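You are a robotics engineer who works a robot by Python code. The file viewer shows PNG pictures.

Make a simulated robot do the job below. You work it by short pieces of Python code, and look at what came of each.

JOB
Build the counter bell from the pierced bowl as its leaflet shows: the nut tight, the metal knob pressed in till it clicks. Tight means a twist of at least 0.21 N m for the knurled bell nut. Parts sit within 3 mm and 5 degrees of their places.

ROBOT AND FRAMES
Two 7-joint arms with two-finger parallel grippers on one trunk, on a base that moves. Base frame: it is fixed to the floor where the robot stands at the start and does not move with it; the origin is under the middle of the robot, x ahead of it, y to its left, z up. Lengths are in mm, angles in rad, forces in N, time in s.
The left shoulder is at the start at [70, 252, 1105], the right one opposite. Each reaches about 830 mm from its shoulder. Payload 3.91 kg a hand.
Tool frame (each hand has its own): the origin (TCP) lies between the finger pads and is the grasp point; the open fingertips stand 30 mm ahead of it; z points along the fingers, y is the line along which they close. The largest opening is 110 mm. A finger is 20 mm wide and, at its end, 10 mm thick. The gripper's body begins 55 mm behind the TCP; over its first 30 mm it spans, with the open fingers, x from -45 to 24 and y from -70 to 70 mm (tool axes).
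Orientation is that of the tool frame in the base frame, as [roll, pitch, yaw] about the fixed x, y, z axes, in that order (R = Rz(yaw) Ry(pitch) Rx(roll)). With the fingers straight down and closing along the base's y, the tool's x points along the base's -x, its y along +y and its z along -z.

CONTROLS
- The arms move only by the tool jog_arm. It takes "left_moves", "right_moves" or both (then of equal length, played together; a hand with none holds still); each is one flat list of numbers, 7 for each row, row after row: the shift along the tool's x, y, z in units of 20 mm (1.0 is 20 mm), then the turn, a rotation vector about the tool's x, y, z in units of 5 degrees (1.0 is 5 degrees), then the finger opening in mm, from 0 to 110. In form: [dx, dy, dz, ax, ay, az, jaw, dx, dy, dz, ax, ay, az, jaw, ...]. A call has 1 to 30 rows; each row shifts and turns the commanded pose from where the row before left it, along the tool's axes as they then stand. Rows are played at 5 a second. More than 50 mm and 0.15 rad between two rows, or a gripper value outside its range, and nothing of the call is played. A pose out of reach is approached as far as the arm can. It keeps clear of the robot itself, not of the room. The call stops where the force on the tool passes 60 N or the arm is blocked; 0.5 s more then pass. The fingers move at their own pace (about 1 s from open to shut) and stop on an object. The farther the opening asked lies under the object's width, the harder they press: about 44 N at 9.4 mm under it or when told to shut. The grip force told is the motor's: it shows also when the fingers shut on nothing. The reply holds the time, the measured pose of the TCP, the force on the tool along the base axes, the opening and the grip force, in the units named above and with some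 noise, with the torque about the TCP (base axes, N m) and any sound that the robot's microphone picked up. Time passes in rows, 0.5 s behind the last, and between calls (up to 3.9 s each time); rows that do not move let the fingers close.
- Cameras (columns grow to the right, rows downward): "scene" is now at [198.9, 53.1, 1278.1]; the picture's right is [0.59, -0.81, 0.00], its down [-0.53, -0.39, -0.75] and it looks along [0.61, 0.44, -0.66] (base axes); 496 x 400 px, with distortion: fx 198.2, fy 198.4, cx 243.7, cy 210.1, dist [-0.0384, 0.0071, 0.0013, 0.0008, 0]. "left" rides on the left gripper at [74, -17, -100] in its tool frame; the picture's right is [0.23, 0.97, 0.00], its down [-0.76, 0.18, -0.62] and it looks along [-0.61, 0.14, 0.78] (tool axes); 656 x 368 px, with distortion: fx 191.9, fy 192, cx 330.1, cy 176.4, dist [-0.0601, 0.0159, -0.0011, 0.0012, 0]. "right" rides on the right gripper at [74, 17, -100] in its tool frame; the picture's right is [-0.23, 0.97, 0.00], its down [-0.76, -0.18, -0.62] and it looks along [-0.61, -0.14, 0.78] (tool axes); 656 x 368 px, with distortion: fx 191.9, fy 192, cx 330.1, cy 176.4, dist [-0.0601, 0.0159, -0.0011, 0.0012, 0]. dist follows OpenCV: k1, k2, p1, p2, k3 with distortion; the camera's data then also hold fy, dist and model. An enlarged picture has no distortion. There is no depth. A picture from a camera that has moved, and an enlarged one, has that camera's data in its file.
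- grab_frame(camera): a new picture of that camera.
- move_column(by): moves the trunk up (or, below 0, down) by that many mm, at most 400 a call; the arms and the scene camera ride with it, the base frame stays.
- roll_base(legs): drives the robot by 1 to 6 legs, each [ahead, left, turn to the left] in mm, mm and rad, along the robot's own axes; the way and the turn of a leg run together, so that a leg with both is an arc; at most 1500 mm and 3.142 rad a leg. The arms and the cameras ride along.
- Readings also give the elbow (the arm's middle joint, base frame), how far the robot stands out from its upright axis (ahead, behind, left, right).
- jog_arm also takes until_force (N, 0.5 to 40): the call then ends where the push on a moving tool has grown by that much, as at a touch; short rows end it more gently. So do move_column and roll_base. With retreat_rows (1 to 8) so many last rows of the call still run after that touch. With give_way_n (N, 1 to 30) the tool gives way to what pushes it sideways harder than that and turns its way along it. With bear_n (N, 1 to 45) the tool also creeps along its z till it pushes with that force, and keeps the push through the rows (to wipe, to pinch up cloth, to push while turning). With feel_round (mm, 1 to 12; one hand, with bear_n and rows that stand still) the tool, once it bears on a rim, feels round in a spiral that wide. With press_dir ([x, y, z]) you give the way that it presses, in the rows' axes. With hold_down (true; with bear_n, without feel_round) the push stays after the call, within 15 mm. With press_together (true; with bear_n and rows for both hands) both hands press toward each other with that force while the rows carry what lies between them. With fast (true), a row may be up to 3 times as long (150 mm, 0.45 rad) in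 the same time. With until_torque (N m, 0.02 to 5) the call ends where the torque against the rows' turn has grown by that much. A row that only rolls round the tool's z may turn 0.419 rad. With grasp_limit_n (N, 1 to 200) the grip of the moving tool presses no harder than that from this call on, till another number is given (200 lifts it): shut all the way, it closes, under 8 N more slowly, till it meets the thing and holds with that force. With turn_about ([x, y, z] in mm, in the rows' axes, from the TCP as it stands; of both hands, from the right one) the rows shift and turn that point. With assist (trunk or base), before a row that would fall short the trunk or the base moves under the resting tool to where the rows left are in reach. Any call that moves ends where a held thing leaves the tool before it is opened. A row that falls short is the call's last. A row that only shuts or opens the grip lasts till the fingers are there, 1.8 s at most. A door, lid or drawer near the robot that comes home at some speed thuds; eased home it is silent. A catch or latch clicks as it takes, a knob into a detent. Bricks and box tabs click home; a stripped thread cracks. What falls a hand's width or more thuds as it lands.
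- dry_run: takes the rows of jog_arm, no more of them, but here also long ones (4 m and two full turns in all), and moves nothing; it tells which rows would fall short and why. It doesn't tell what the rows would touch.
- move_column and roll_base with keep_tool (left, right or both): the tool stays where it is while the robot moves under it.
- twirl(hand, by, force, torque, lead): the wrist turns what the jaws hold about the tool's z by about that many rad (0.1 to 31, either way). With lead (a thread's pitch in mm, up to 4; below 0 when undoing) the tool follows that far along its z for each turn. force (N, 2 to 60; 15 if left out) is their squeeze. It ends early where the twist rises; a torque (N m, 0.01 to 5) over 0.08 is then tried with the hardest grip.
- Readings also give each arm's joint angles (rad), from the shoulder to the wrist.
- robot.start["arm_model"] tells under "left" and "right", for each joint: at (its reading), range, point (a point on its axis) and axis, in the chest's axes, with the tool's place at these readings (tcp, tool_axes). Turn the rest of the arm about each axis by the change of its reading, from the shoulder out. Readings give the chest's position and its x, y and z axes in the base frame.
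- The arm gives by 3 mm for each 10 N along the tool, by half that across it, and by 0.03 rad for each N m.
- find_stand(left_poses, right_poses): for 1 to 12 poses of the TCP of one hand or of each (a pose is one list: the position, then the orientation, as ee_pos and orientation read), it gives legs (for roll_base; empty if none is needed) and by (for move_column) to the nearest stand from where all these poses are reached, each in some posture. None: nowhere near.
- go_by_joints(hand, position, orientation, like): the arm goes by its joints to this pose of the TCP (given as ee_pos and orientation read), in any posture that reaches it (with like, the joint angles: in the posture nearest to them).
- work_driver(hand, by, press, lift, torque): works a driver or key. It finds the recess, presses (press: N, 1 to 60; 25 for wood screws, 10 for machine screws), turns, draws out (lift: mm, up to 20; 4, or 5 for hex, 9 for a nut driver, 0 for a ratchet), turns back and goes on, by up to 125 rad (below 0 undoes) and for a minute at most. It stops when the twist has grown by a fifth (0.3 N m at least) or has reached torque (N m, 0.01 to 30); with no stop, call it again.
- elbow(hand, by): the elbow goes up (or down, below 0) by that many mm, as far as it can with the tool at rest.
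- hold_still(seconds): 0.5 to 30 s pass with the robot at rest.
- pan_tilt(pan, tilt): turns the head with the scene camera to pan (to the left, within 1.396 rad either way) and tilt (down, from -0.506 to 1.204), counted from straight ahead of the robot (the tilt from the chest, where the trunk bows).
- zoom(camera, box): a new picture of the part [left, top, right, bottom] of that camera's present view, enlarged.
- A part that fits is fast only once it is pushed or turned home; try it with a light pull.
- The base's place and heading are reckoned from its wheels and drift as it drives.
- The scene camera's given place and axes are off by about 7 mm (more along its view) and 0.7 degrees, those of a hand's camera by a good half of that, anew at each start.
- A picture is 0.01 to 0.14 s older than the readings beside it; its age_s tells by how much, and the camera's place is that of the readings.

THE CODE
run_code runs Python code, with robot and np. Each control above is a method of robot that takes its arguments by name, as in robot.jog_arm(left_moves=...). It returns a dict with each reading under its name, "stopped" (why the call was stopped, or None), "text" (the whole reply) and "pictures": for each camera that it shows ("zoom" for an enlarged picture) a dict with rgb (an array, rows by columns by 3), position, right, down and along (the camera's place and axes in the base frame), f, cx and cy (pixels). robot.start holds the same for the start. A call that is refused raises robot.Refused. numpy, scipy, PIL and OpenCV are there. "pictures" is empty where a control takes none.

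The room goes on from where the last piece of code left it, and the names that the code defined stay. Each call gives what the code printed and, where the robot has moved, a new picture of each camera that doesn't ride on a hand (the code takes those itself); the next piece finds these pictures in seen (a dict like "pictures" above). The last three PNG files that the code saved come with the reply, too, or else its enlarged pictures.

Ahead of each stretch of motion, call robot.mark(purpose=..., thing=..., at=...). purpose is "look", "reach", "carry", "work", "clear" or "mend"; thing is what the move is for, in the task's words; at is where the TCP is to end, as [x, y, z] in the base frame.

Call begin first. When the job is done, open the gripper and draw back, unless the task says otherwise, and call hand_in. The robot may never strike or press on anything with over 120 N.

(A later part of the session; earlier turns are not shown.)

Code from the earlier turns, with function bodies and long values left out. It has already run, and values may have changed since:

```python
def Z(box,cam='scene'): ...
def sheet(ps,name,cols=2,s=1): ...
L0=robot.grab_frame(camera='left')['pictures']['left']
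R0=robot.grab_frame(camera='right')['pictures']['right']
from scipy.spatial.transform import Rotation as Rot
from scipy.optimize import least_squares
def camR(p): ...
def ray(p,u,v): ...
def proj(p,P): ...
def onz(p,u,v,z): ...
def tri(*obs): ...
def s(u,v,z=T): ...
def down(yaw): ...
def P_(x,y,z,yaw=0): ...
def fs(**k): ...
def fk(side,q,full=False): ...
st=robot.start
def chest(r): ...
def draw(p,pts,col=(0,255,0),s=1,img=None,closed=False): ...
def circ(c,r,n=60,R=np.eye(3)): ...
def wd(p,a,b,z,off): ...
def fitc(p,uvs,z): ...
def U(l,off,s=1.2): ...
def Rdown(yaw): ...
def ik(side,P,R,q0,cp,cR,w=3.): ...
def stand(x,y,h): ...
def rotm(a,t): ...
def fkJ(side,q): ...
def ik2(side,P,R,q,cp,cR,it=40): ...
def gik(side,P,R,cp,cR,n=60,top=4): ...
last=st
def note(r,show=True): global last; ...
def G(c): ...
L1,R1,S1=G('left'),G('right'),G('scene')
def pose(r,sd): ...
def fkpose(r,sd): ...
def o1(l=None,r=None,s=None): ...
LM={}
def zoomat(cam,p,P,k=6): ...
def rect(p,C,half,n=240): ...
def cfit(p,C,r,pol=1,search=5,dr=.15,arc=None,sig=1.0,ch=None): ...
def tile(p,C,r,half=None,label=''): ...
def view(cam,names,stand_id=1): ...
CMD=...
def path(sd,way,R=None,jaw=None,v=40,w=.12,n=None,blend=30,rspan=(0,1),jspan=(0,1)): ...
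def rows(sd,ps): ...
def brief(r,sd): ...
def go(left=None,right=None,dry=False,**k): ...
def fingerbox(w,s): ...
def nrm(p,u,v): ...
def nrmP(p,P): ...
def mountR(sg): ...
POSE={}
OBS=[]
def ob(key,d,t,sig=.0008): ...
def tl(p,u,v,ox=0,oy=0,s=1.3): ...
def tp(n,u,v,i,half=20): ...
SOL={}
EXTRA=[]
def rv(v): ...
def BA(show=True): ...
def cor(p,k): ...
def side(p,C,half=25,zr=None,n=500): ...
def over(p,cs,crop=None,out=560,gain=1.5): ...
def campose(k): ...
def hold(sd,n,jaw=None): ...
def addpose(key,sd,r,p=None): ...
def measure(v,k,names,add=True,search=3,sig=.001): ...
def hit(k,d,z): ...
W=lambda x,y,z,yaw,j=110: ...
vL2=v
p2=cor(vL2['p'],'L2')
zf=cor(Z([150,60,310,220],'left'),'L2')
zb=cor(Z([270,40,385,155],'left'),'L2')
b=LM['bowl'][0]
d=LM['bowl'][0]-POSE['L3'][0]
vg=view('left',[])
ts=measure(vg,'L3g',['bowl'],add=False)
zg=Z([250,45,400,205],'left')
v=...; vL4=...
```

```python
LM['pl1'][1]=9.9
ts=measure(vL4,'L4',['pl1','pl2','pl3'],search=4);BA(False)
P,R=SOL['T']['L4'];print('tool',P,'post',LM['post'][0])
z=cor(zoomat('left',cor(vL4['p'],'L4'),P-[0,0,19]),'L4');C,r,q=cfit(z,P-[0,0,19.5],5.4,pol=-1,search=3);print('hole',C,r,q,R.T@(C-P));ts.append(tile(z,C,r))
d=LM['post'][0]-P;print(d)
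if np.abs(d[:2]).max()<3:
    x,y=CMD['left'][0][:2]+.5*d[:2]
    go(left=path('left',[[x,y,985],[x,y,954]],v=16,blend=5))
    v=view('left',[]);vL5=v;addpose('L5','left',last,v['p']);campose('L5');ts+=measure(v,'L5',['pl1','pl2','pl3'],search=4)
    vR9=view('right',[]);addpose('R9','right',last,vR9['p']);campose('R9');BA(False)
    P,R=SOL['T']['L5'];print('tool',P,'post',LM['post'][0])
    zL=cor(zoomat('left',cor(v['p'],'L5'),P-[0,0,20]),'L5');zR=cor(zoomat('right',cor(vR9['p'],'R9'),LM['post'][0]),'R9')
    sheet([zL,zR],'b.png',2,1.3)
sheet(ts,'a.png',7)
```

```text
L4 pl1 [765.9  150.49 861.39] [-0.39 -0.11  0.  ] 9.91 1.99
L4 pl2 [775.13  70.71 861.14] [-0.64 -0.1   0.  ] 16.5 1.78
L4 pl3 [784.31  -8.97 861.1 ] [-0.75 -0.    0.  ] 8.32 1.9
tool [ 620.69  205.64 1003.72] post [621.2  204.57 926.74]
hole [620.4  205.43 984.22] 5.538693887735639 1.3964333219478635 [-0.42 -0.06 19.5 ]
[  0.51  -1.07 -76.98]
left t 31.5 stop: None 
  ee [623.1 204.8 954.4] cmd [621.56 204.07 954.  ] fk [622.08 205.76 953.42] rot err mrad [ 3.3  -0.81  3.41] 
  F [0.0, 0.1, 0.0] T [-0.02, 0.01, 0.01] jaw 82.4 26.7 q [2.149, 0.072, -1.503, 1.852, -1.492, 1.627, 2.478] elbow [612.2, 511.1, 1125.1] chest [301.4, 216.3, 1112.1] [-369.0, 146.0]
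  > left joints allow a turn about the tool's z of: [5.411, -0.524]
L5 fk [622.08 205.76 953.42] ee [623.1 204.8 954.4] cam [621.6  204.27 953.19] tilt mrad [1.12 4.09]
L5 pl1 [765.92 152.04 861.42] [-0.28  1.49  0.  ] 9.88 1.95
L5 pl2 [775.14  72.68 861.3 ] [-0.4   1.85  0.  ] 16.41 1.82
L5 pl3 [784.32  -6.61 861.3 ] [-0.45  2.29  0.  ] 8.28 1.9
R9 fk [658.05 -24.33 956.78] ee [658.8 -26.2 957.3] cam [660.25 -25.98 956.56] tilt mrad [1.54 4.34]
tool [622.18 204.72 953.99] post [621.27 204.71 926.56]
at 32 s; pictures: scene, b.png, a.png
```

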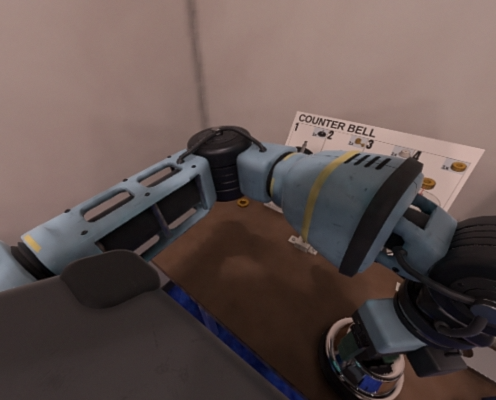

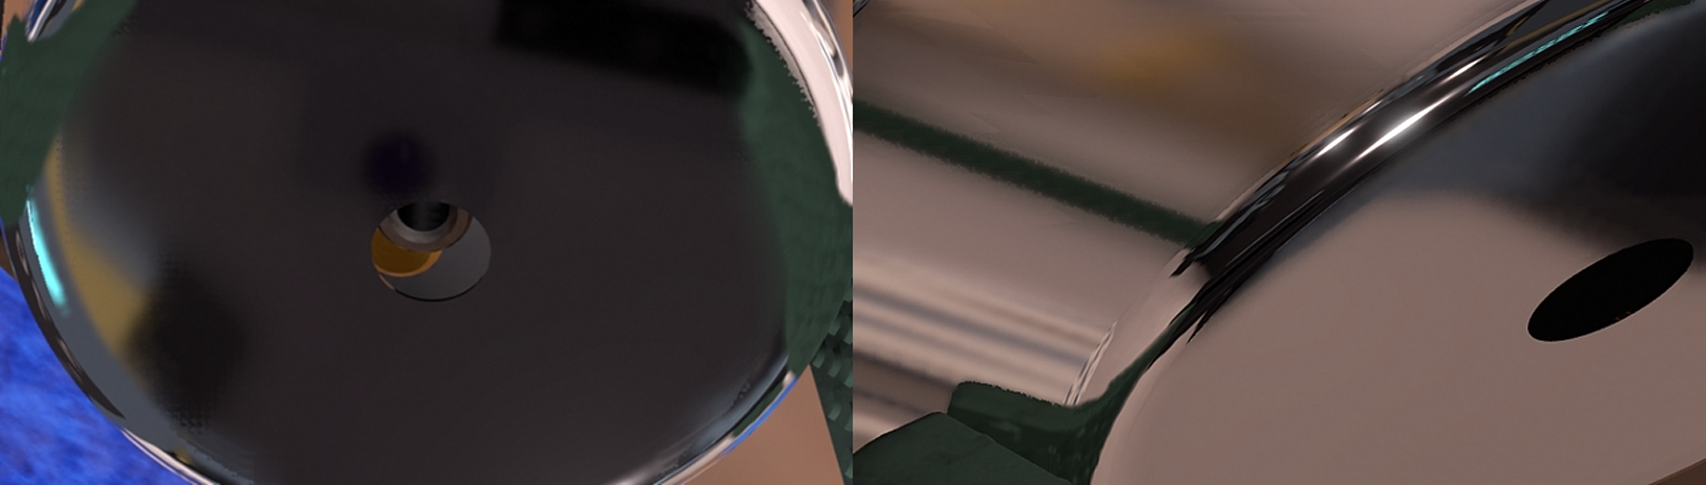

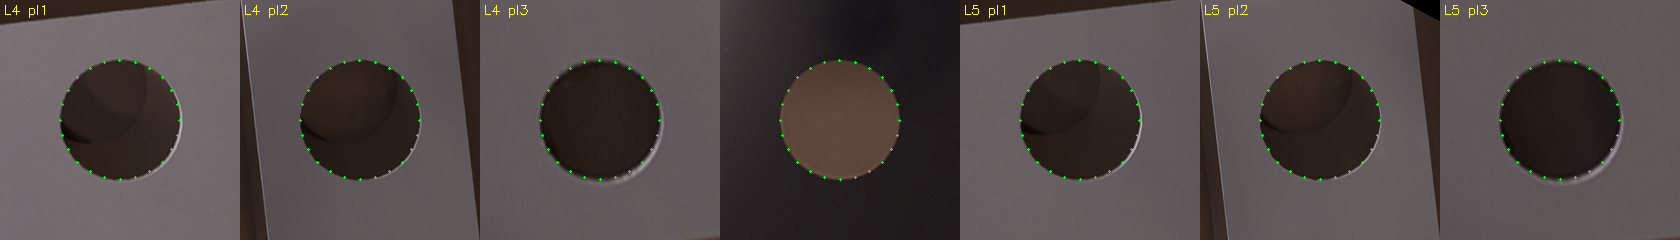

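```python
H,e=tri((zL,431.5/1.3-.1,251/1.3-.1),(zR,(1610.5-853)/1.3-.1,290/1.3-.1));print(H,e)
C1,r1,_=cfit(zR,H,5.4,search=1.5);C2,r2,_=cfit(zL,H,5.4,pol=0,search=.5);print(C1,r1,C2,r2)
C3,r3,_=cfit(zL,LM['post'][0],2.45,search=1.5,arc=-2.3+np.linspace(-1.7,1.7,40));print('post',C3,r3)
sheet([tile(zR,C1,r1),tile(zL,C2,r2),tile(zL,C3,r3)],'a.png',3,1.5)
```

```text
[621.75 204.96 935.04] [0.5, 0.5]
[621.41 205.2  935.04] 5.460909351230606 [622.2  204.95 935.04] 5.345985438605239
post [620.92 204.71 926.56] 2.3962189357709707
at 32 s; pictures: a.png
```

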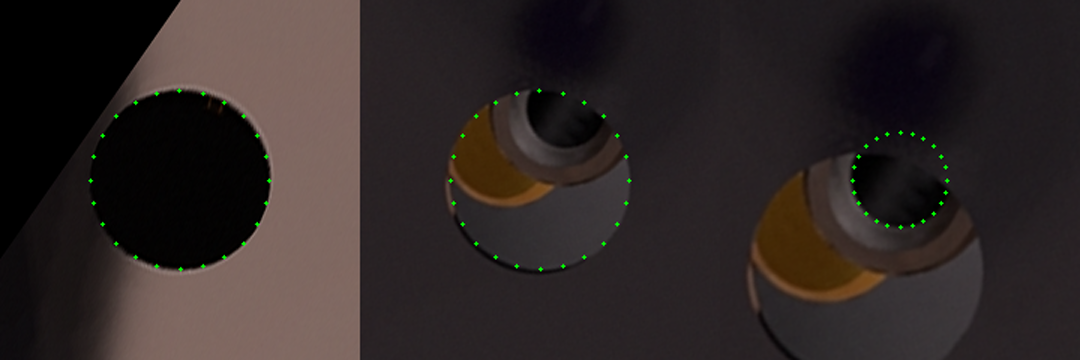

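```python
x,y=CMD['left'][0][:2]+[-.9,-.2]
r=go(left=path('left',[[x,y,951],[x,y,928]],v=4,blend=1),until_force=4)
v=view('left',[]);addpose('L6','left',last,v['p']);campose('L6');P,R=POSE['L6']
zL=cor(zoomat('left',cor(v['p'],'L6'),P-[0,0,20]),'L6');zR=cor(zoomat('right',cor(vR9['p'],'R9'),LM['post'][0]-[0,0,20],3),'R9')
sheet([zL,zR],'b.png',2,1.3)
```

```text
left t 33.0 stop: stopped in row 5 (left hand): the force on the tool changed by as much as was asked; the commanded pose now lies on the row's line, as far along as the tool got 
  ee [620.2 204.1 947. ] cmd [620.66 203.87 928.  ] fk [621.01 205.01 946.74] rot err mrad [ 3.3  -0.81  3.41] 
  F [-0.6, 0.6, -0.2] T [0.0, -0.03, 0.04] jaw 82.4 25.6 q [2.138, 0.07, -1.513, 1.855, -1.504, 1.62, 2.482] elbow [609.3, 510.2, 1122.8] chest [301.4, 216.3, 1112.1] [-367.0, 147.0]
  > left joints allow a turn about the tool's z of: [5.411, -0.524]
  > stopped in row 5 (left hand): the force on the tool changed by as much as was asked; the commanded pose now lies on the row's line, as far along as the tool got
L6 fk [621.01 205.01 946.74] ee [620.2 204.1 947. ] cam [622.16 203.63 947.2 ] tilt mrad [-0.29  4.71]
at 33 s; pictures: scene, b.png
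```

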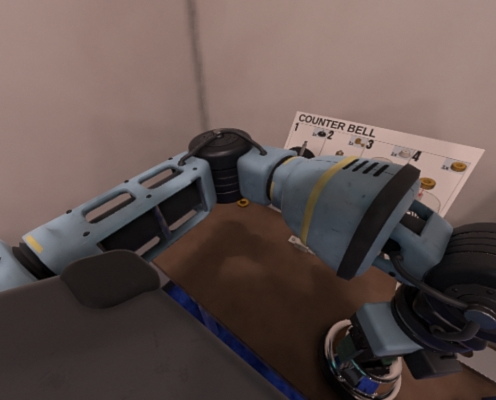

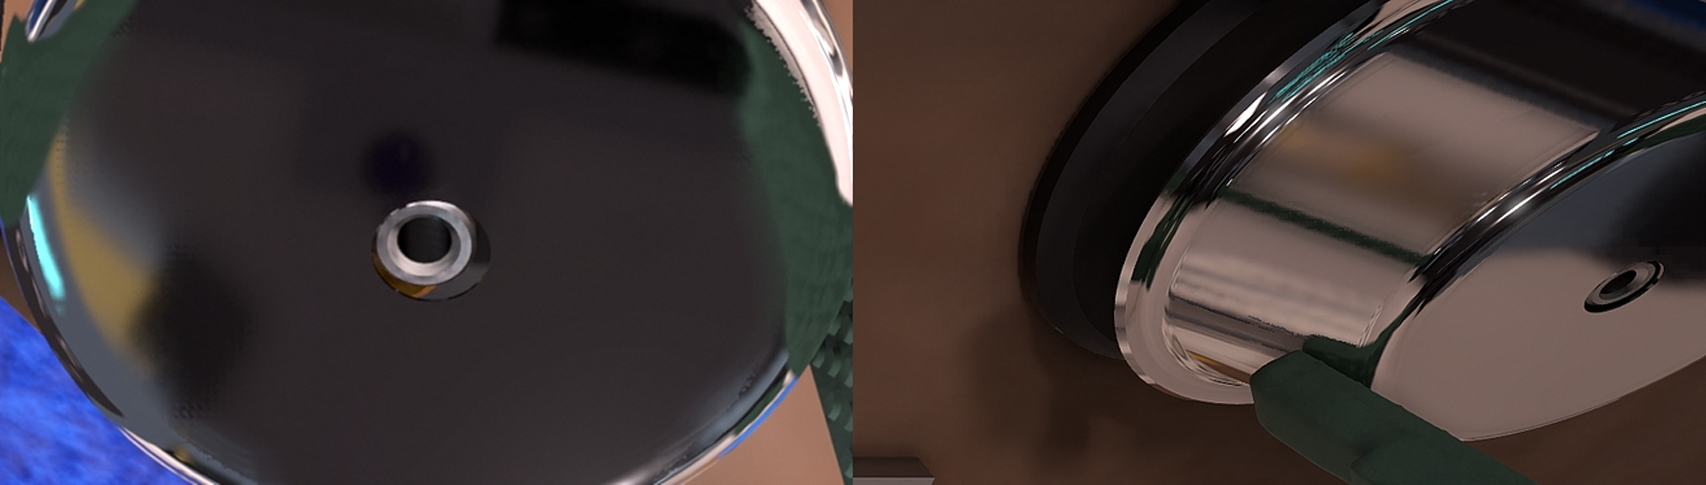

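```python
CMD['left'][0][2]=947.0
x,y=CMD['left'][0][:2]+[-.35,.6]
r=go(left=[W(x,y,946.6,-2.3,0),W(x,y,945,-2.3,0)]+[W(x,y,z_,-2.3,0) for z_ in(942,938,934,931,928.5)],until_force=6)
v=view('left',[]);addpose('L6','left',last,v['p']);campose('L6');P,R=POSE['L6']
zL=cor(zoomat('left',cor(v['p'],'L6'),P-[0,0,20]),'L6');zR=cor(zoomat('right',cor(vR9['p'],'R9'),LM['post'][0]-[0,0,20],3),'R9')
sheet([zL,zR],'b.png',2,1.3)
```

```text
left t 35.1 stop: stopped in row 7 (left hand): the force on the tool changed by as much as was asked; the commanded pose now lies on the row's line, as far along as the tool got 
  ee [620.8 204.1 933.1] cmd [620.31 204.47 928.5 ] fk [620.55 205.35 932.78] rot err mrad [ 3.3  -0.81  3.41] 
  F [-1.2, 0.1, -0.2] T [-0.04, -0.01, 0.0] jaw 82.4 25.8 q [2.117, 0.072, -1.536, 1.862, -1.532, 1.602, 2.485] elbow [612.5, 513.0, 1116.1] chest [301.4, 216.3, 1112.1] [-367.0, 147.0]
  > left joints allow a turn about the tool's z of: [5.411, -0.524]
  > stopped in row 7 (left hand): the force on the tool changed by as much as was asked; the commanded pose now lies on the row's line, as far along as the tool got
L6 fk [620.55 205.35 932.78] ee [620.8 204.1 933.1] cam [621.68 204.2  933.67] tilt mrad [0.96 4.4 ]
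at 35 s; pictures: scene, b.png
```

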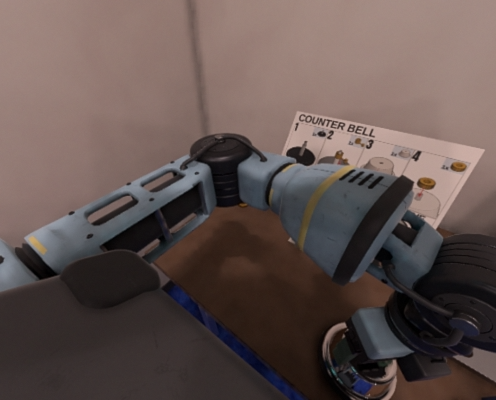

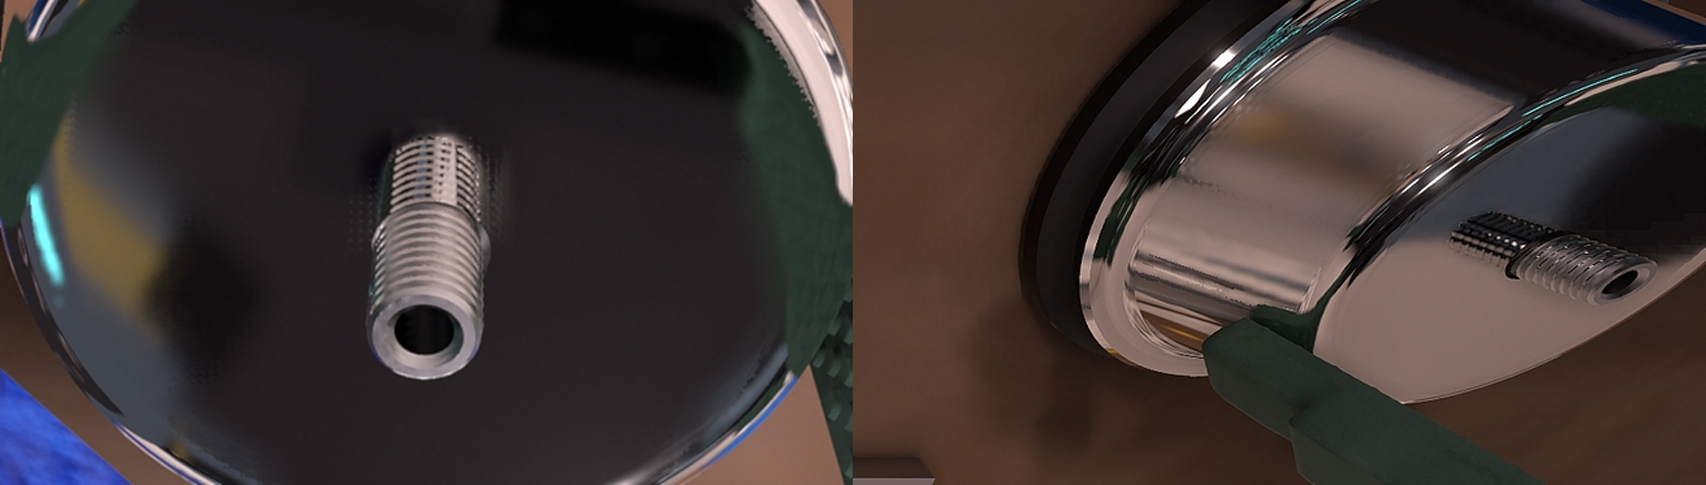

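```python
vL6=v;ts=measure(vL6,'L6',['pl1','pl2','pl3','post'],search=3)
vR10=view('right',[]);addpose('R10','right',last,vR10['p']);campose('R10');ts+=measure(vR10,'R10',['post'],search=4);BA(False);print(SOL['T']['L6'][0],LM['post'][0])
CMD['left'][0][2]=933.0
robot.mark(purpose='clear',thing='pierced bowl',at=[650,330,1005])
x,y=CMD['left'][0][:2]
pp=hold('left',1,104);CMD['left'][2]=104
pp+=path('left',[[x,y,995],[650,330,1005]],Rdown(-2.0),104,v=34,blend=30,rspan=(.25,1))
go(left=pp,grasp_limit_n=200)
zR=zoomat('right',cor(vR10['p'],'R10'),LM['post'][0]-[0,0,35],2.2)
s1=cor(S1,'S1');N=onz(s1,672/2.5-.3,445/2.5-.3,861);print('nut',N,'leaflet TL',onz(s1,744/2.5,281/2.5,1120))
for u,v_,z_ in((440,80,100),(365,115,330),(268,137,500),(197,150,620),(85,168,750)):print('cab',onz(p2,u/2,v_/2,z_))
sheet([zR,Z([310,310,410,400])],'a.png',2,1.3);sheet(ts,'b.png',5)
```

```text
L6 pl1 [766.06 151.44 861.03] [-0.31  0.73  0.  ] 9.92 1.93
L6 pl2 [775.34  71.64 860.9 ] [-0.36  0.71  0.  ] 16.5 1.83
L6 pl3 [784.57  -7.82 860.87] [-0.38  1.03  0.  ] 8.3 1.91
L6 post [620.64 205.28 926.56] [-0.63  0.57  0.  ] 2.59 1.91
R10 fk [658.02 -24.37 956.78] ee [658.7 -26.2 957.3] cam [660.16 -25.99 956.56] tilt mrad [1.61 4.32]
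R10 post [620.33 205.68 926.56] [-0.93  0.97  0.  ] 2.36 2.17
[621.1  204.4  933.04] [621.01 204.91 926.77]
left t 37.4 stop: None 
  ee [ 651.7  329.2 1004.3] cmd [ 650.  330. 1005.] fk [ 651.04  330.99 1004.27] rot err mrad [-6.12  1.06 -4.59] 
  F [-0.1, 0.5, -1.0] T [0.04, -0.02, 0.0] jaw 103.6 0.1 q [2.199, 0.429, -1.408, 1.965, -1.393, 1.719, 2.543] elbow [572.8, 623.4, 1141.2] chest [301.4, 216.2, 1112.1] [-367.0, 147.0]
  > left joints allow a turn about the tool's z of: [5.585, -0.524]
nut [970.65 684.14 861.  ] leaflet TL [ 961.5   597.02 1120.  ]
cab [ 92.71 577.5  100.  ]
cab [ 55.41 534.87 330.  ]
cab [ 17.21 524.23 500.  ]
cab [ 37.07 530.22 620.  ]
cab [ 79.06 540.22 750.  ]
at 37 s; pictures: scene, a.png, b.png
```

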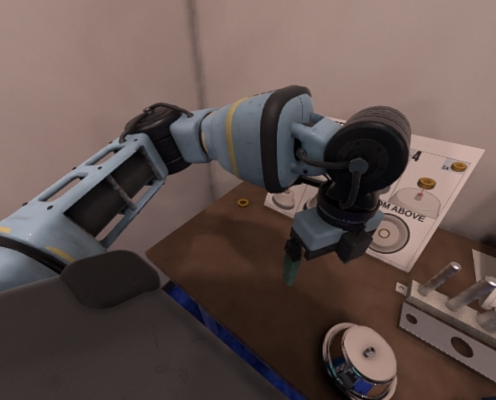

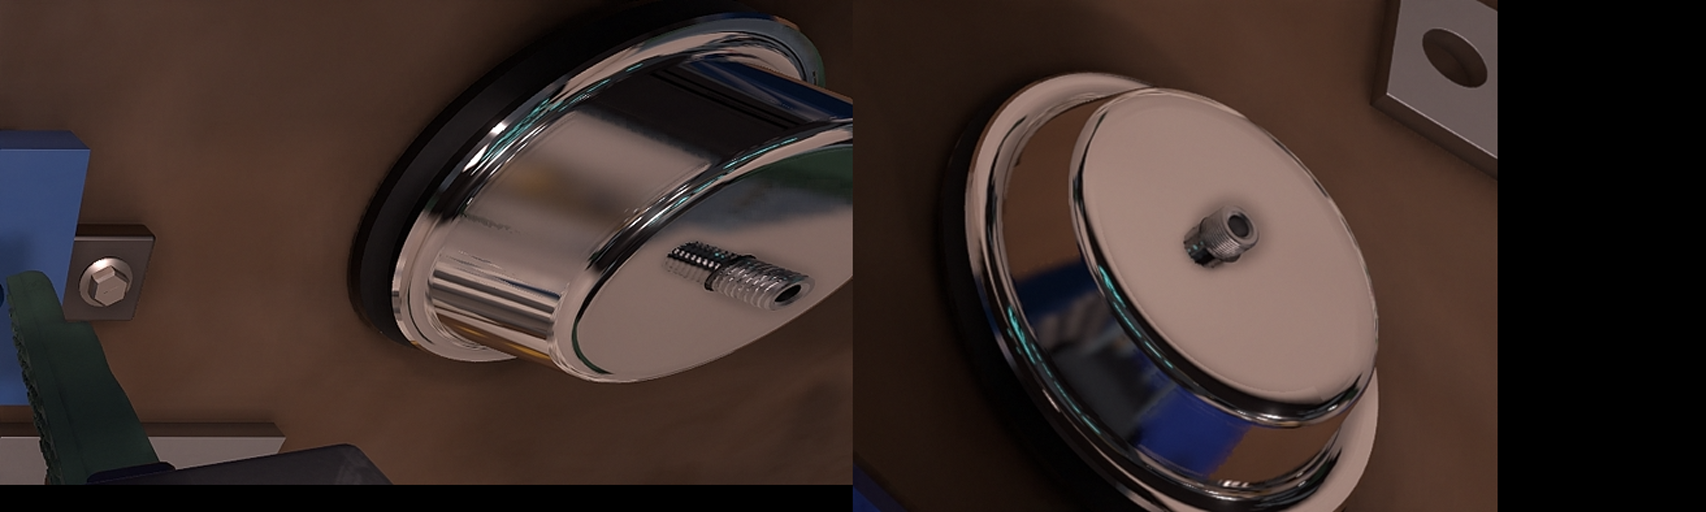

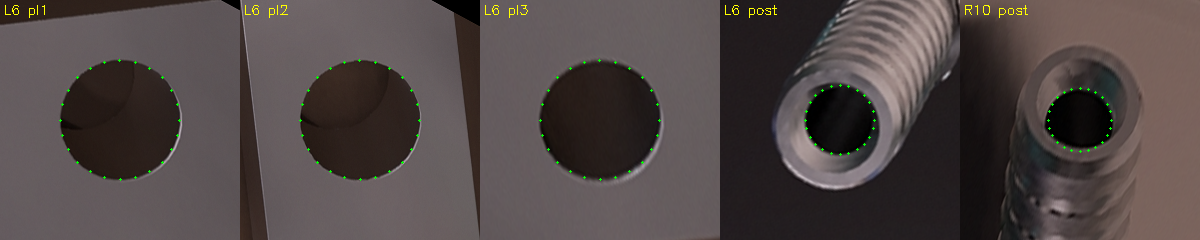

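```python
addpose('L0','left',st,L0);campose('L0');addpose('R0','right',st,R0);campose('R0');l0=cor(L0,'L0');r0=cor(R0,'R0');del POSE['L0'],POSE['R0']
p2=cor(vL2['p'],'L2');p4=cor(vL4['p'],'L4')
print('cab corner',tri((l0,768/2,25/2),(p2,440/2,80/2)))
# cabinet front is parallel to the room's wall
ax=np.array([np.cos(.115),np.sin(.115),0]);ay=np.array([-np.sin(.115),np.cos(.115),0])
cc=tri((l0,768/2,25/2),(p2,440/2,80/2))[0]
for u,v_ in((365,115),(268,137),(197,150),(85,168),(175,163)):
    o,d=ray(p2,u/2,v_/2);print('handle',[o+d*((cc-o)@ax-k)/(d@ax) for k in(0,40)])
Rz=Rot.from_euler('z',.1527).as_matrix();O=np.array([249.5,207,0])
for u,v_ in((240,350),(192,375),(505,237)):
    o,d=ray(p2,u/2,v_/2);o=(o-O)@Rz;d=d@Rz;print('hip',[o+d*(k-o[1])/d[1] for k in(120,160,200)])
BLc=onz(p2,1054/2,231/2,851);print(BLc)
o,d=ray(s1,744/2.5-.3,281/2.5-.3);print('TL on edge plane',o+d*((BLc-o)@ay)/(d@ay))
o,d=ray(p2,1312/2,288/2);print('edge pt',o+d*((BLc-o)@ay)/(d@ay))
print('nut rel',(N-BLc)@ax,(N-BLc)@ay,'BR rel',(LM['lfBR'][0]-BLc)@ax,(LM['lfBR'][0]-BLc)@ay,'TR rel',(LM['lfTR'][0]-BLc)@ax,(LM['lfTR'][0]-BLc)@ay)
for S in((285,268,-.32),(300,250,-.3),(305,240,-.33)):
    c_,R_=stand(*S);q=np.array(last['left_joint angles']);print(S)
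    for t in((650,330,1005,-2.0),(780,620,1000,-1.6),(970,684,990,-1.455),(970,684,883,-1.455),(780,620,1000,-1.6),(785,411,900,-1.8),(650,330,1005,-2.0),(621,205,990,-2.3),(621,205,945,-2.3)):
        q,e,el=ik2('left',np.array(t[:3],float),Rdown(t[3]),q,c_,R_);print('  ',t,q,round(e,1),el)
    print('  R',*ik2('right',np.array([660,-25,958.]),Rdown(.35),last['right_joint angles'],c_,R_))
```

```text
L0 fk [ 287.26  372.9  1184.87] ee [ 288.   373.8 1183.1] cam [ 287.39  374.41 1184.81] tilt mrad [-0.01  0.63]
R0 fk [ 473.17   15.82 1158.99] ee [ 473.    16.2 1159.3] cam [ 474.33   17.06 1159.  ] tilt mrad [ 1.2  -0.69]
cab corner (array([106.08, 584.95, 135.3 ]), [5.6, 5.6])
handle [array([110.3 , 548.45, 411.2 ]), array([ 71.14, 538.83, 353.  ])]
handle [array([110.41, 547.43, 600.04]), array([ 71.27, 537.72, 557.9 ])]
handle [array([110.31, 548.33, 685.06]), array([ 71.16, 538.7 , 650.16])]
handle [array([110.35, 548.03, 771.81]), array([ 71.2 , 538.37, 744.29])]
handle [array([111.08, 541.64, 711.54]), array([ 72.  , 531.43, 678.89])]
hip [array([-220.06,  120.  ,  698.93]), array([-133.56,  160.  ,  755.46]), array([-47.06, 200.  , 812.  ])]
hip [array([-239.54,  120.  ,  750.1 ]), array([-150.26,  160.  ,  799.34]), array([-60.98, 200.  , 848.57])]
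hip [array([ 49.54, 120.  , 343.19]), array([ 97.59, 160.  , 450.46]), array([145.64, 200.  , 557.73])]
[842.44 596.96 851.  ]
TL on edge plane [ 988.38  613.82 1112.49]
edge pt [894.16 602.94 933.4 ]
nut rel 137.36925771367223 71.8925634373382 BR rel -2.53565944224119 -419.79966949086804 TR rel 161.8860158512162 -427.82189102707486
(285, 268, -0.32)
   (650, 330, 1005, -2.0) [ 2.4   0.85 -1.54  2.42 -1.24  1.59  3.  ] 11.3 [ 721.86  629.76 1179.6 ]
   (780, 620, 1000, -1.6) [ 2.39  1.64 -1.59  2.05 -1.45  1.83  2.29] 0.1 [ 542.66  799.09 1106.81]
   (970, 684, 990, -1.455) [ 2.31  1.18 -1.67  1.08 -1.55  1.71  1.9 ] 0.0 [ 666.39  718.8  1136.58]
   (970, 684, 883, -1.455) [ 2.11  1.2  -1.71  1.11 -1.51  1.46  1.91] 0.0 [ 665.26  722.03 1103.94]
   (780, 620, 1000, -1.6) [ 2.39  1.64 -1.59  2.05 -1.45  1.83  2.29] 0.0 [ 542.7   799.07 1107.  ]
   (785, 411, 900, -1.8) [ 2.23  1.11 -1.79  2.13 -1.57  1.46  2.68] 0.3 [ 684.18  700.93 1123.5 ]
   (650, 330, 1005, -2.0) [ 2.5   0.85 -1.66  2.42 -1.22  1.52  3.  ] 3.7 [ 714.57  631.74 1200.85]
   (621, 205, 990, -2.3) [ 2.44  0.39 -1.65  2.19 -1.27  1.43  2.93] 0.0 [ 746.42  484.98 1213.59]
   (621, 205, 945, -2.3) [ 2.37  0.38 -1.73  2.22 -1.39  1.37  2.96] 0.0 [ 753.37  478.23 1190.5 ]
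  R [ 2.19  0.72 -1.56  2.02 -1.47  1.61 -2.5 ] 0.009795804991120781 [ 466.01 -264.58 1133.08]
(300, 250, -0.3)
   (650, 330, 1005, -2.0) [ 2.43  0.88 -1.56  2.48 -1.22  1.57  3.  ] 12.1 [ 722.98  629.72 1185.05]
   (780, 620, 1000, -1.6) [ 2.43  1.67 -1.62  2.06 -1.46  1.85  2.25] 0.1 [ 537.1   789.26 1102.46]
   (970, 684, 990, -1.455) [ 2.34  1.21 -1.71  1.11 -1.54  1.7   1.88] 0.0 [ 665.7   714.35 1138.13]
   (970, 684, 883, -1.455) [ 2.14  1.22 -1.76  1.14 -1.5   1.45  1.89] 0.0 [ 665.01  717.18 1106.98]
   (780, 620, 1000, -1.6) [ 2.44  1.67 -1.62  2.06 -1.46  1.85  2.25] 0.0 [ 537.19  789.24 1102.43]
   (785, 411, 900, -1.8) [ 2.28  1.15 -1.85  2.18 -1.56  1.44  2.67] 0.0 [ 682.11  699.42 1128.42]
   (650, 330, 1005, -2.0) [ 2.55  0.87 -1.69  2.48 -1.19  1.49  3.  ] 3.1 [ 714.15  631.58 1208.5 ]
   (621, 205, 990, -2.3) [ 2.49  0.4  -1.67  2.26 -1.24  1.38  2.95] 0.0 [ 751.75  480.5  1227.45]
   (621, 205, 945, -2.3) [ 2.42  0.38 -1.76  2.29 -1.37  1.32  2.99] 0.0 [ 759.93  471.61 1204.83]
  R [ 2.19  0.73 -1.56  2.1  -1.46  1.6  -2.41] 0.009134598253827196 [ 488.37 -281.14 1134.15]
(305, 240, -0.33)
   (650, 330, 1005, -2.0) [ 2.47  0.95 -1.59  2.51 -1.19  1.56  3.  ] 11.2 [ 725.66  629.17 1186.86]
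   (780, 620, 1000, -1.6) [ 2.5   1.75 -1.65  2.08 -1.47  1.89  2.22] 0.1 [ 534.44  778.54 1090.62]
   (970, 684, 990, -1.455) [ 2.4   1.28 -1.76  1.14 -1.54  1.71  1.87] 0.0 [ 665.43  710.41 1137.39]
   (970, 684, 883, -1.455) [ 2.19  1.3  -1.83  1.17 -1.48  1.44  1.88] 0.0 [ 664.95  712.8  1110.21]
   (780, 620, 1000, -1.6) [ 2.51  1.75 -1.66  2.08 -1.47  1.89  2.22] 0.0 [ 534.73  778.44 1089.96]
   (785, 411, 900, -1.8) [ 2.36  1.23 -1.94  2.23 -1.56  1.43  2.66] 0.0 [ 680.03  698.11 1132.41]
   (650, 330, 1005, -2.0) [ 2.63  0.94 -1.76  2.51 -1.17  1.47  3.  ] 7.1 [ 714.12  631.27 1215.17]
   (621, 205, 990, -2.3) [ 2.56  0.45 -1.73  2.32 -1.21  1.33  2.97] 0.0 [ 755.63  475.17 1244.28]
   (621, 205, 945, -2.3) [ 2.53  0.41 -1.86  2.35 -1.34  1.22  3.  ] 2.7 [ 760.87  461.8  1233.67]
  R [ 2.19  0.67 -1.55  2.09 -1.46  1.6  -2.39] 0.004296994351962929 [ 493.55 -284.59 1135.33]
at 37 s; pictures: none, as the robot has not moved
```

```python
LM['nut']=[N.copy(),5.0]
robot.mark(purpose='reach',thing='knurled bell nut',at=[970,684,882])
pp=path('left',[[810,664,985]],Rdown(-1.456),56,v=40)
go(left=pp,dry=True);go(left=pp)
v=view('left',[]);vL7=v;addpose('L7','left',last,v['p']);campose('L7');ts=measure(v,'L7',['ring'],search=3)
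zn=cor(zoomat('left',cor(v['p'],'L7'),N),'L7')
sheet([v['p'],zn],'a.png',1,1.8)
```

```text
every row is in reach
left t 40.4 stop: None 
  ee [809.9 663.9 984.1] cmd [810. 664. 985.] fk [809.38 664.99 983.61] rot err mrad [-0.81 -1.7   0.41] 
  F [0.1, -0.1, 0.4] T [0.01, 0.02, -0.03] jaw 56.0 0.0 q [2.155, 0.752, -1.459, 1.155, -1.59, 1.737, 1.939] elbow [511.5, 710.2, 1121.3] chest [301.4, 216.3, 1112.2] [-367.0, 147.0]
  > left joints allow a turn about the tool's z of: [4.887, -1.047]
L7 fk [809.38 664.99 983.61] ee [809.9 663.9 984.1] cam [809.88 663.81 984.8 ] tilt mrad [-0.94  1.1 ]
L7 ring [796.15 653.23 855.97] [0.12 0.92 0.  ] 10.83 1.53
at 40 s; pictures: scene, a.png
```

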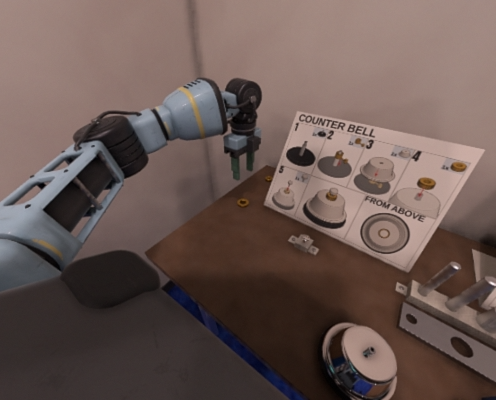

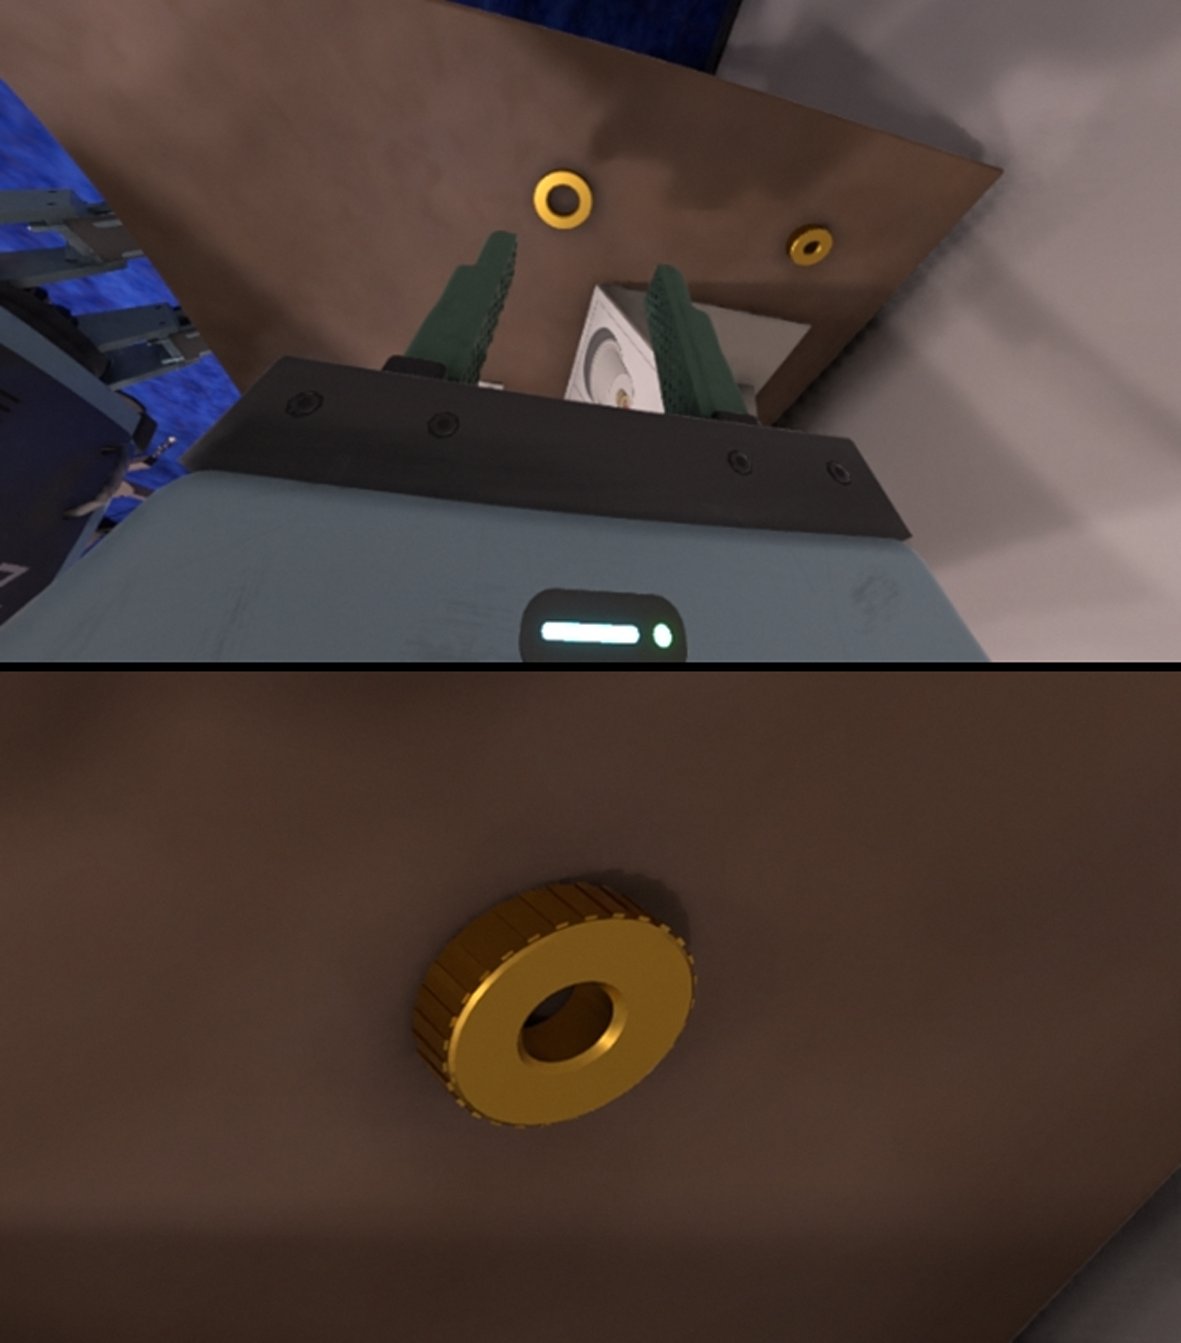

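```python
C,r,q=cfit(zn,[970.6,684.1,860],5.2,search=6);print(C,r,q);ob('L7',nrmP(zn,C),'nut',.001)
S3=G('scene');zs=cor(zoomat('scene',cor(S3,'S1'),N),'S1');C2,r2,_=cfit(zs,C,5.2,search=8);print(C2,r2)
LM['nut'][0]=C.copy();EXTRA.append(lambda L,T:(L['nut'][2]-860)/1.5)
im=[over(zn,[(*C,r),(C[0],C[1],860,15),(C[0],C[1],849.5,15)]),over(zs,[(*C2,r2),(C2[0],C2[1],860,15),(C2[0],C2[1],849.5,15)]),Z([150,60,300,200])['rgb']]
sheet(im,'a.png',3)
p7=cor(vL7['p'],'L7');print('BL',onz(p7,597/1.8,285/1.8,851),'stand back',onz(p7,810/1.8,325/1.8,850),'table back corner',onz(p7,1004/1.8,171/1.8,849))
r=note(robot.roll_base(legs=[[36.9,53.7,-0.443]],keep_tool='both'))
```

```text
[970.42 682.93 860.  ] 5.290898007701529 1.6980307806357233
[970.86 682.   860.  ] 4.832955421378956
BL [840.46 595.63 851.  ] stand back [1031.19  619.43  850.  ] table back corner [1063.19  770.35  849.  ]
time_s: 44.5
left_ee_pos: [804.1, 671.0, 984.5]
left_orientation: [-3.139, 0.0, 1.698]
left_wrist_force: [-0.2, -0.4, 0.6]
left_torque: [0.03, -0.04, 0.0]
left_grip_width: 56.0
left_grasp_force: 0.1
left_joint angles: [2.128, 1.616, -1.395, 1.869, -1.508, 1.78, 2.234]
left_elbow: [530.9, 800.1, 1106.9]
right_ee_pos: [662.5, -20.1, 958.2]
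right_orientation: [3.134, -0.001, -2.774]
right_wrist_force: [0.0, 0.1, -0.2]
right_torque: [-0.01, 0.0, -0.02]
right_grip_width: 50.3
right_grasp_force: 0.1
right_joint angles: [2.182, 0.75, -1.536, 2.075, -1.459, 1.621, -2.454]
right_elbow: [488.8, -272.1, 1124.9]
trunk travel left (down, up): [-367.0, 148.0]
robot x, y, heading: [291.7, 258.5, -0.272]
stands out: [488.0, 302.0, 645.0, 521.0]
chest position: [340.8, 244.7, 1112.1]
chest axes: [[0.8368, -0.2363, -0.494], [0.2718, 0.9623, 0.0001], [0.4753, -0.1344, 0.8695]]
head pan, tilt: [0.63, 0.721]
at 45 s; pictures: scene, a.png
```

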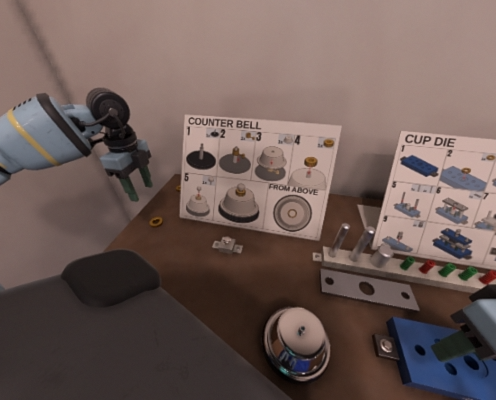

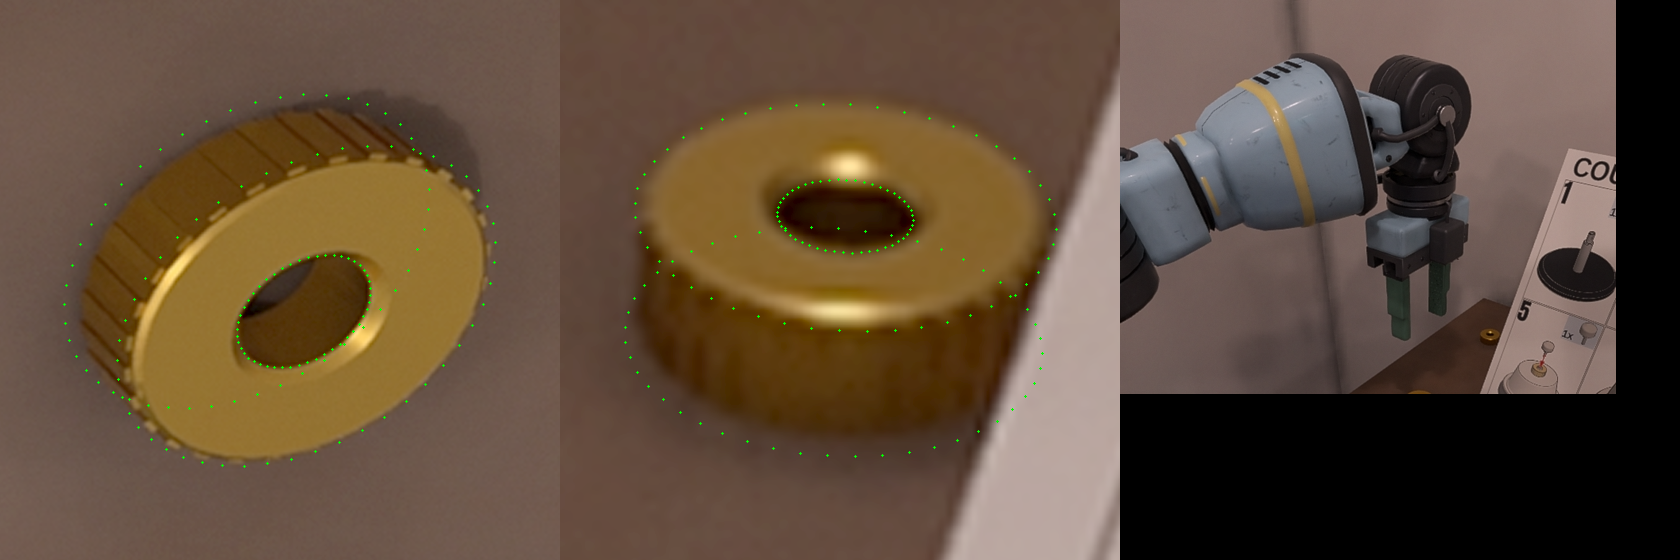

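```python
BA(False)
OLD=list(POSE);OLDT={k:SOL['T'][k] for k in OLD}
vL8=view('left',[]);addpose('L8','left',last,vL8['p']);campose('L8')
vR11=view('right',[]);addpose('R11','right',last,vR11['p']);campose('R11')
pairs=[];ts=[]
for v,k,n in((vL8,'L8','ring'),(vL8,'L8','nut'),(vR11,'R11','post')):
    z=cor(zoomat(v['cam'],cor(v['p'],k),LM[n][0]),k);C,r,q=cfit(z,LM[n][0]+[0,4,0],LM[n][1] if n!='nut' else 5.3,search=9);print(n,C,C-LM[n][0],r,q);ts.append(tile(z,C,r));pairs.append((LM[n][0].copy(),C));v['obs'][n]=nrmP(z,C)
sheet(ts,'a.png',3)
def xf(x,P): return Rot.from_euler('z',x[2]).apply(P-[700,400,0])+[700+x[0],400+x[1],0]
s=least_squares(lambda x:np.concatenate([xf(x,a)-b for a,b in pairs]),[0,0,0]);print(s.x*[1,1,1000],s.fun);XF=s.x
```

```text
L8 fk [803.77 672.78 983.18] ee [804.1 671.  984.5] cam [803.04 673.01 983.58] tilt mrad [-1.72  1.04]
R11 fk [663.36 -18.55 957.77] ee [662.5 -20.1 958.2] cam [664.23 -20.03 958.47] tilt mrad [-1.03  4.22]
ring [795.15 654.54 855.63] [-1.05  1.92  0.  ] 10.816109159533264 1.4554406112734881
nut [968.93 684.96 860.  ] [-1.6   2.37  0.  ] 5.270248680253151 1.6582058838128981
post [620.93 207.08 926.73] [-0.1   2.15  0.  ] 2.390381531170859 2.1793636080317165
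[-0.68  1.95  2.08] [-0.15  0.23 -0.    0.33  0.14 -0.   -0.18 -0.37 -0.  ]
at 45 s; pictures: a.png
```

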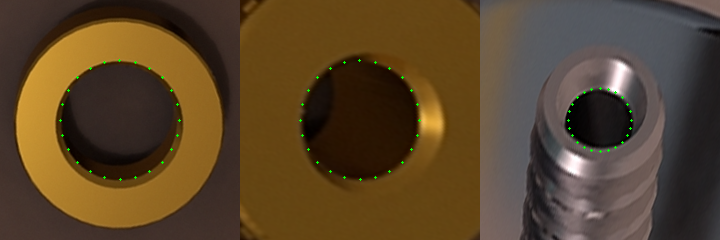

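```python
RzX=Rot.from_euler('z',XF[2]).as_matrix()
for k in OLD: POSE[k]=(xf(XF,POSE[k][0]),RzX@POSE[k][1])
for n in LM: LM[n][0]=xf(XF,LM[n][0])
BLc=xf(XF,BLc);LM['nut'][1]=5.28
for v,k in((vL8,'L8'),(vR11,'R11')):
    for n,d in v['obs'].items():ob(k,d,n,.001)
CMD['left']=[np.array([804.0,671.8,984.3]),Rdown(-1.4436),56.];CMD['right']=[np.array([663.5,-19.3,958.3]),Rdown(.369),50.]
pp=path('left',[[965,688,965],[969.2,684.9,908]],Rdown(-1.454),48,v=32,blend=45)
go(left=pp+[W(969,685,882,-1.454,48)],dry=True);go(left=pp)
v=view('left',[]);vL9=v;addpose('L9','left',last,v['p']);campose('L9');ts=measure(v,'L9',['ring','nut'],search=3);BA(False)
print(SOL['T']['L9'][0],LM['nut'][0])
zn=cor(v['z']['nut'],'L9');C=LM['nut'][0]
sheet([v['p'],over(zn,[(*C,5.28),(C[0],C[1],C[2],14.5),(C[0],C[1],850.5,14.5)]),Z([140,90,240,200])],'a.png',3)
```

```text
every row is in reach
left t 46.7 stop: None 
  ee [969.5 686.2 907.5] cmd [969.2 684.9 908. ] fk [967.85 686.52 906.43] rot err mrad [ 1.18 -1.46  2.41] 
  F [0.3, -0.4, 0.7] T [0.0, -0.01, 0.03] jaw 48.0 0.1 q [2.014, 1.154, -1.47, 1.086, -1.613, 1.587, 1.895] elbow [660.0, 716.8, 1095.0] chest [340.7, 244.8, 1111.7] [-367.0, 148.0]
  > left joints allow a turn about the tool's z of: [4.887, -1.047]
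L9 fk [967.85 686.52 906.43] ee [969.5 686.2 907.5] cam [968.64 684.58 907.35] tilt mrad [-0.67  0.4 ]
L9 ring [793.78 653.76 855.63] [-1.22 -1.01  0.  ] 10.53 1.49
L9 nut [969.33 685.41 860.  ] [0.08 0.32 0.  ] 5.46 1.38
[968.52 686.07 906.64] [969.69 684.93 859.07]
at 47 s; pictures: scene, a.png
```

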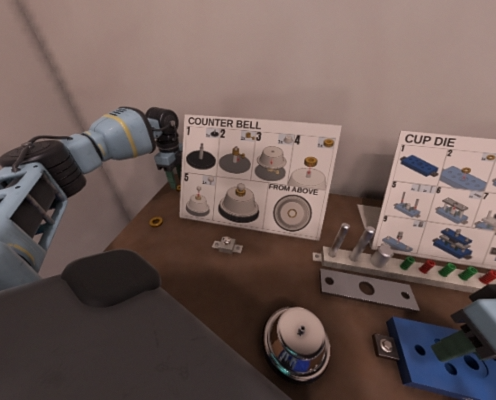

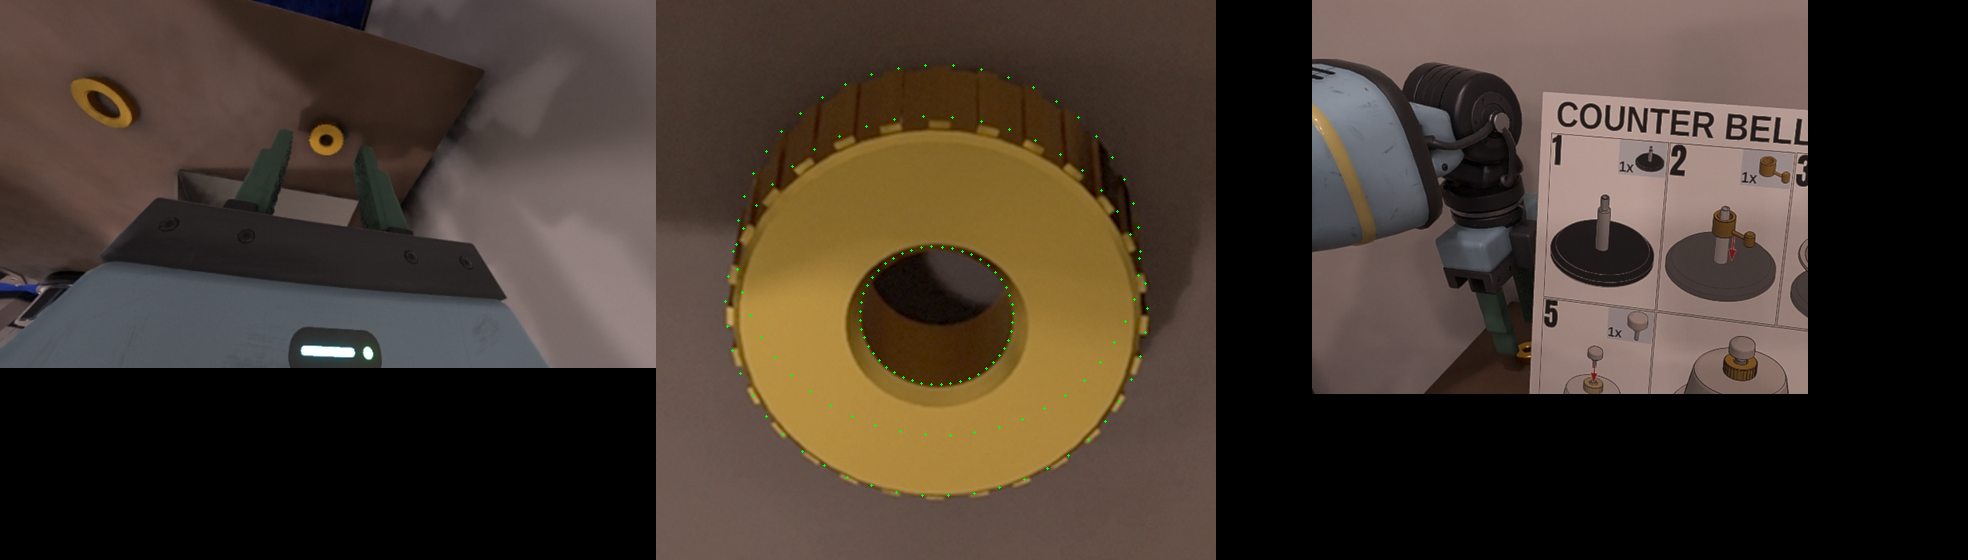

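```python
x,y=CMD['left'][0][:2]+[.9,-.9]
go(left=path('left',[[x,y,895],[x,y,883.6]],v=11,blend=4))
v=view('left',[]);vL10=v;addpose('L10','left',last,v['p']);campose('L10');ts=measure(v,'L10',['ring','nut'],search=3);BA(False)
P,R=SOL['T']['L10'];d=R.T@(LM['nut'][0]-P);print(P,LM['nut'][0],d)
if abs(d[0])<1 and abs(d[1])<1.5 and 22<d[2]<25:
    go(left=hold('left',1,18))
    v=view('left',[]);vL11=v;addpose('L11','left',last,v['p']);campose('L11');ts+=measure(v,'L11',['nut'],search=3,add=False)
    sheet([v['z']['nut']]+ts,'a.png',4)
```

```text
left t 47.6 stop: None 
  ee [971.3 684.9 882.6] cmd [970.1 684.  883.6] fk [969.95 685.77 883.05] rot err mrad [ 1.18 -1.46  2.41] 
  F [0.6, 0.3, 0.0] T [0.01, 0.03, -0.02] jaw 48.0 0.0 q [1.967, 1.145, -1.473, 1.073, -1.609, 1.534, 1.892] elbow [658.0, 716.4, 1084.4] chest [340.8, 244.9, 1111.7] [-367.0, 148.0]
  > left joints allow a turn about the tool's z of: [4.887, -1.047]
L10 fk [969.95 685.77 883.05] ee [971.3 684.9 882.6] cam [969.28 685.04 883.77] tilt mrad [ 2.08 -0.24]
L10 ring [795.5  654.55 856.1 ] [ 0.61 -0.13  0.  ] 10.34 1.5
L10 nut [969.85 685.16 859.07] [0.16 0.23 0.  ] 5.42 1.35
[969.94 685.51 883.31] [969.78 684.94 858.91] [-0.53 -0.27 24.4 ]
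left t 48.4 stop: None 
  ee [971.3 684.7 882.5] cmd [970.1 684.  883.6] fk [969.42 685.84 882.22] rot err mrad [ 1.18 -1.46  2.41] 
  F [0.3, -0.5, 1.1] T [0.0, -0.02, -0.03] jaw 26.2 36.6 q [1.965, 1.145, -1.473, 1.073, -1.609, 1.534, 1.892] elbow [658.0, 716.4, 1084.4] chest [340.7, 244.8, 1111.7] [-367.0, 148.0]
  > left_mean force: [-0.02, -0.3, 0.14]
  > right_mean force: [0.03, -0.07, -0.16]
  > left joints allow a turn about the tool's z of: [4.887, -1.047]
L11 fk [969.42 685.84 882.22] ee [971.3 684.7 882.5] cam [969.1  685.01 883.58] tilt mrad [0.25 0.41]
L11 nut [969.71 684.57 858.91] [-0.07 -0.37  0.  ] 5.46 1.31
at 48 s; pictures: scene
```

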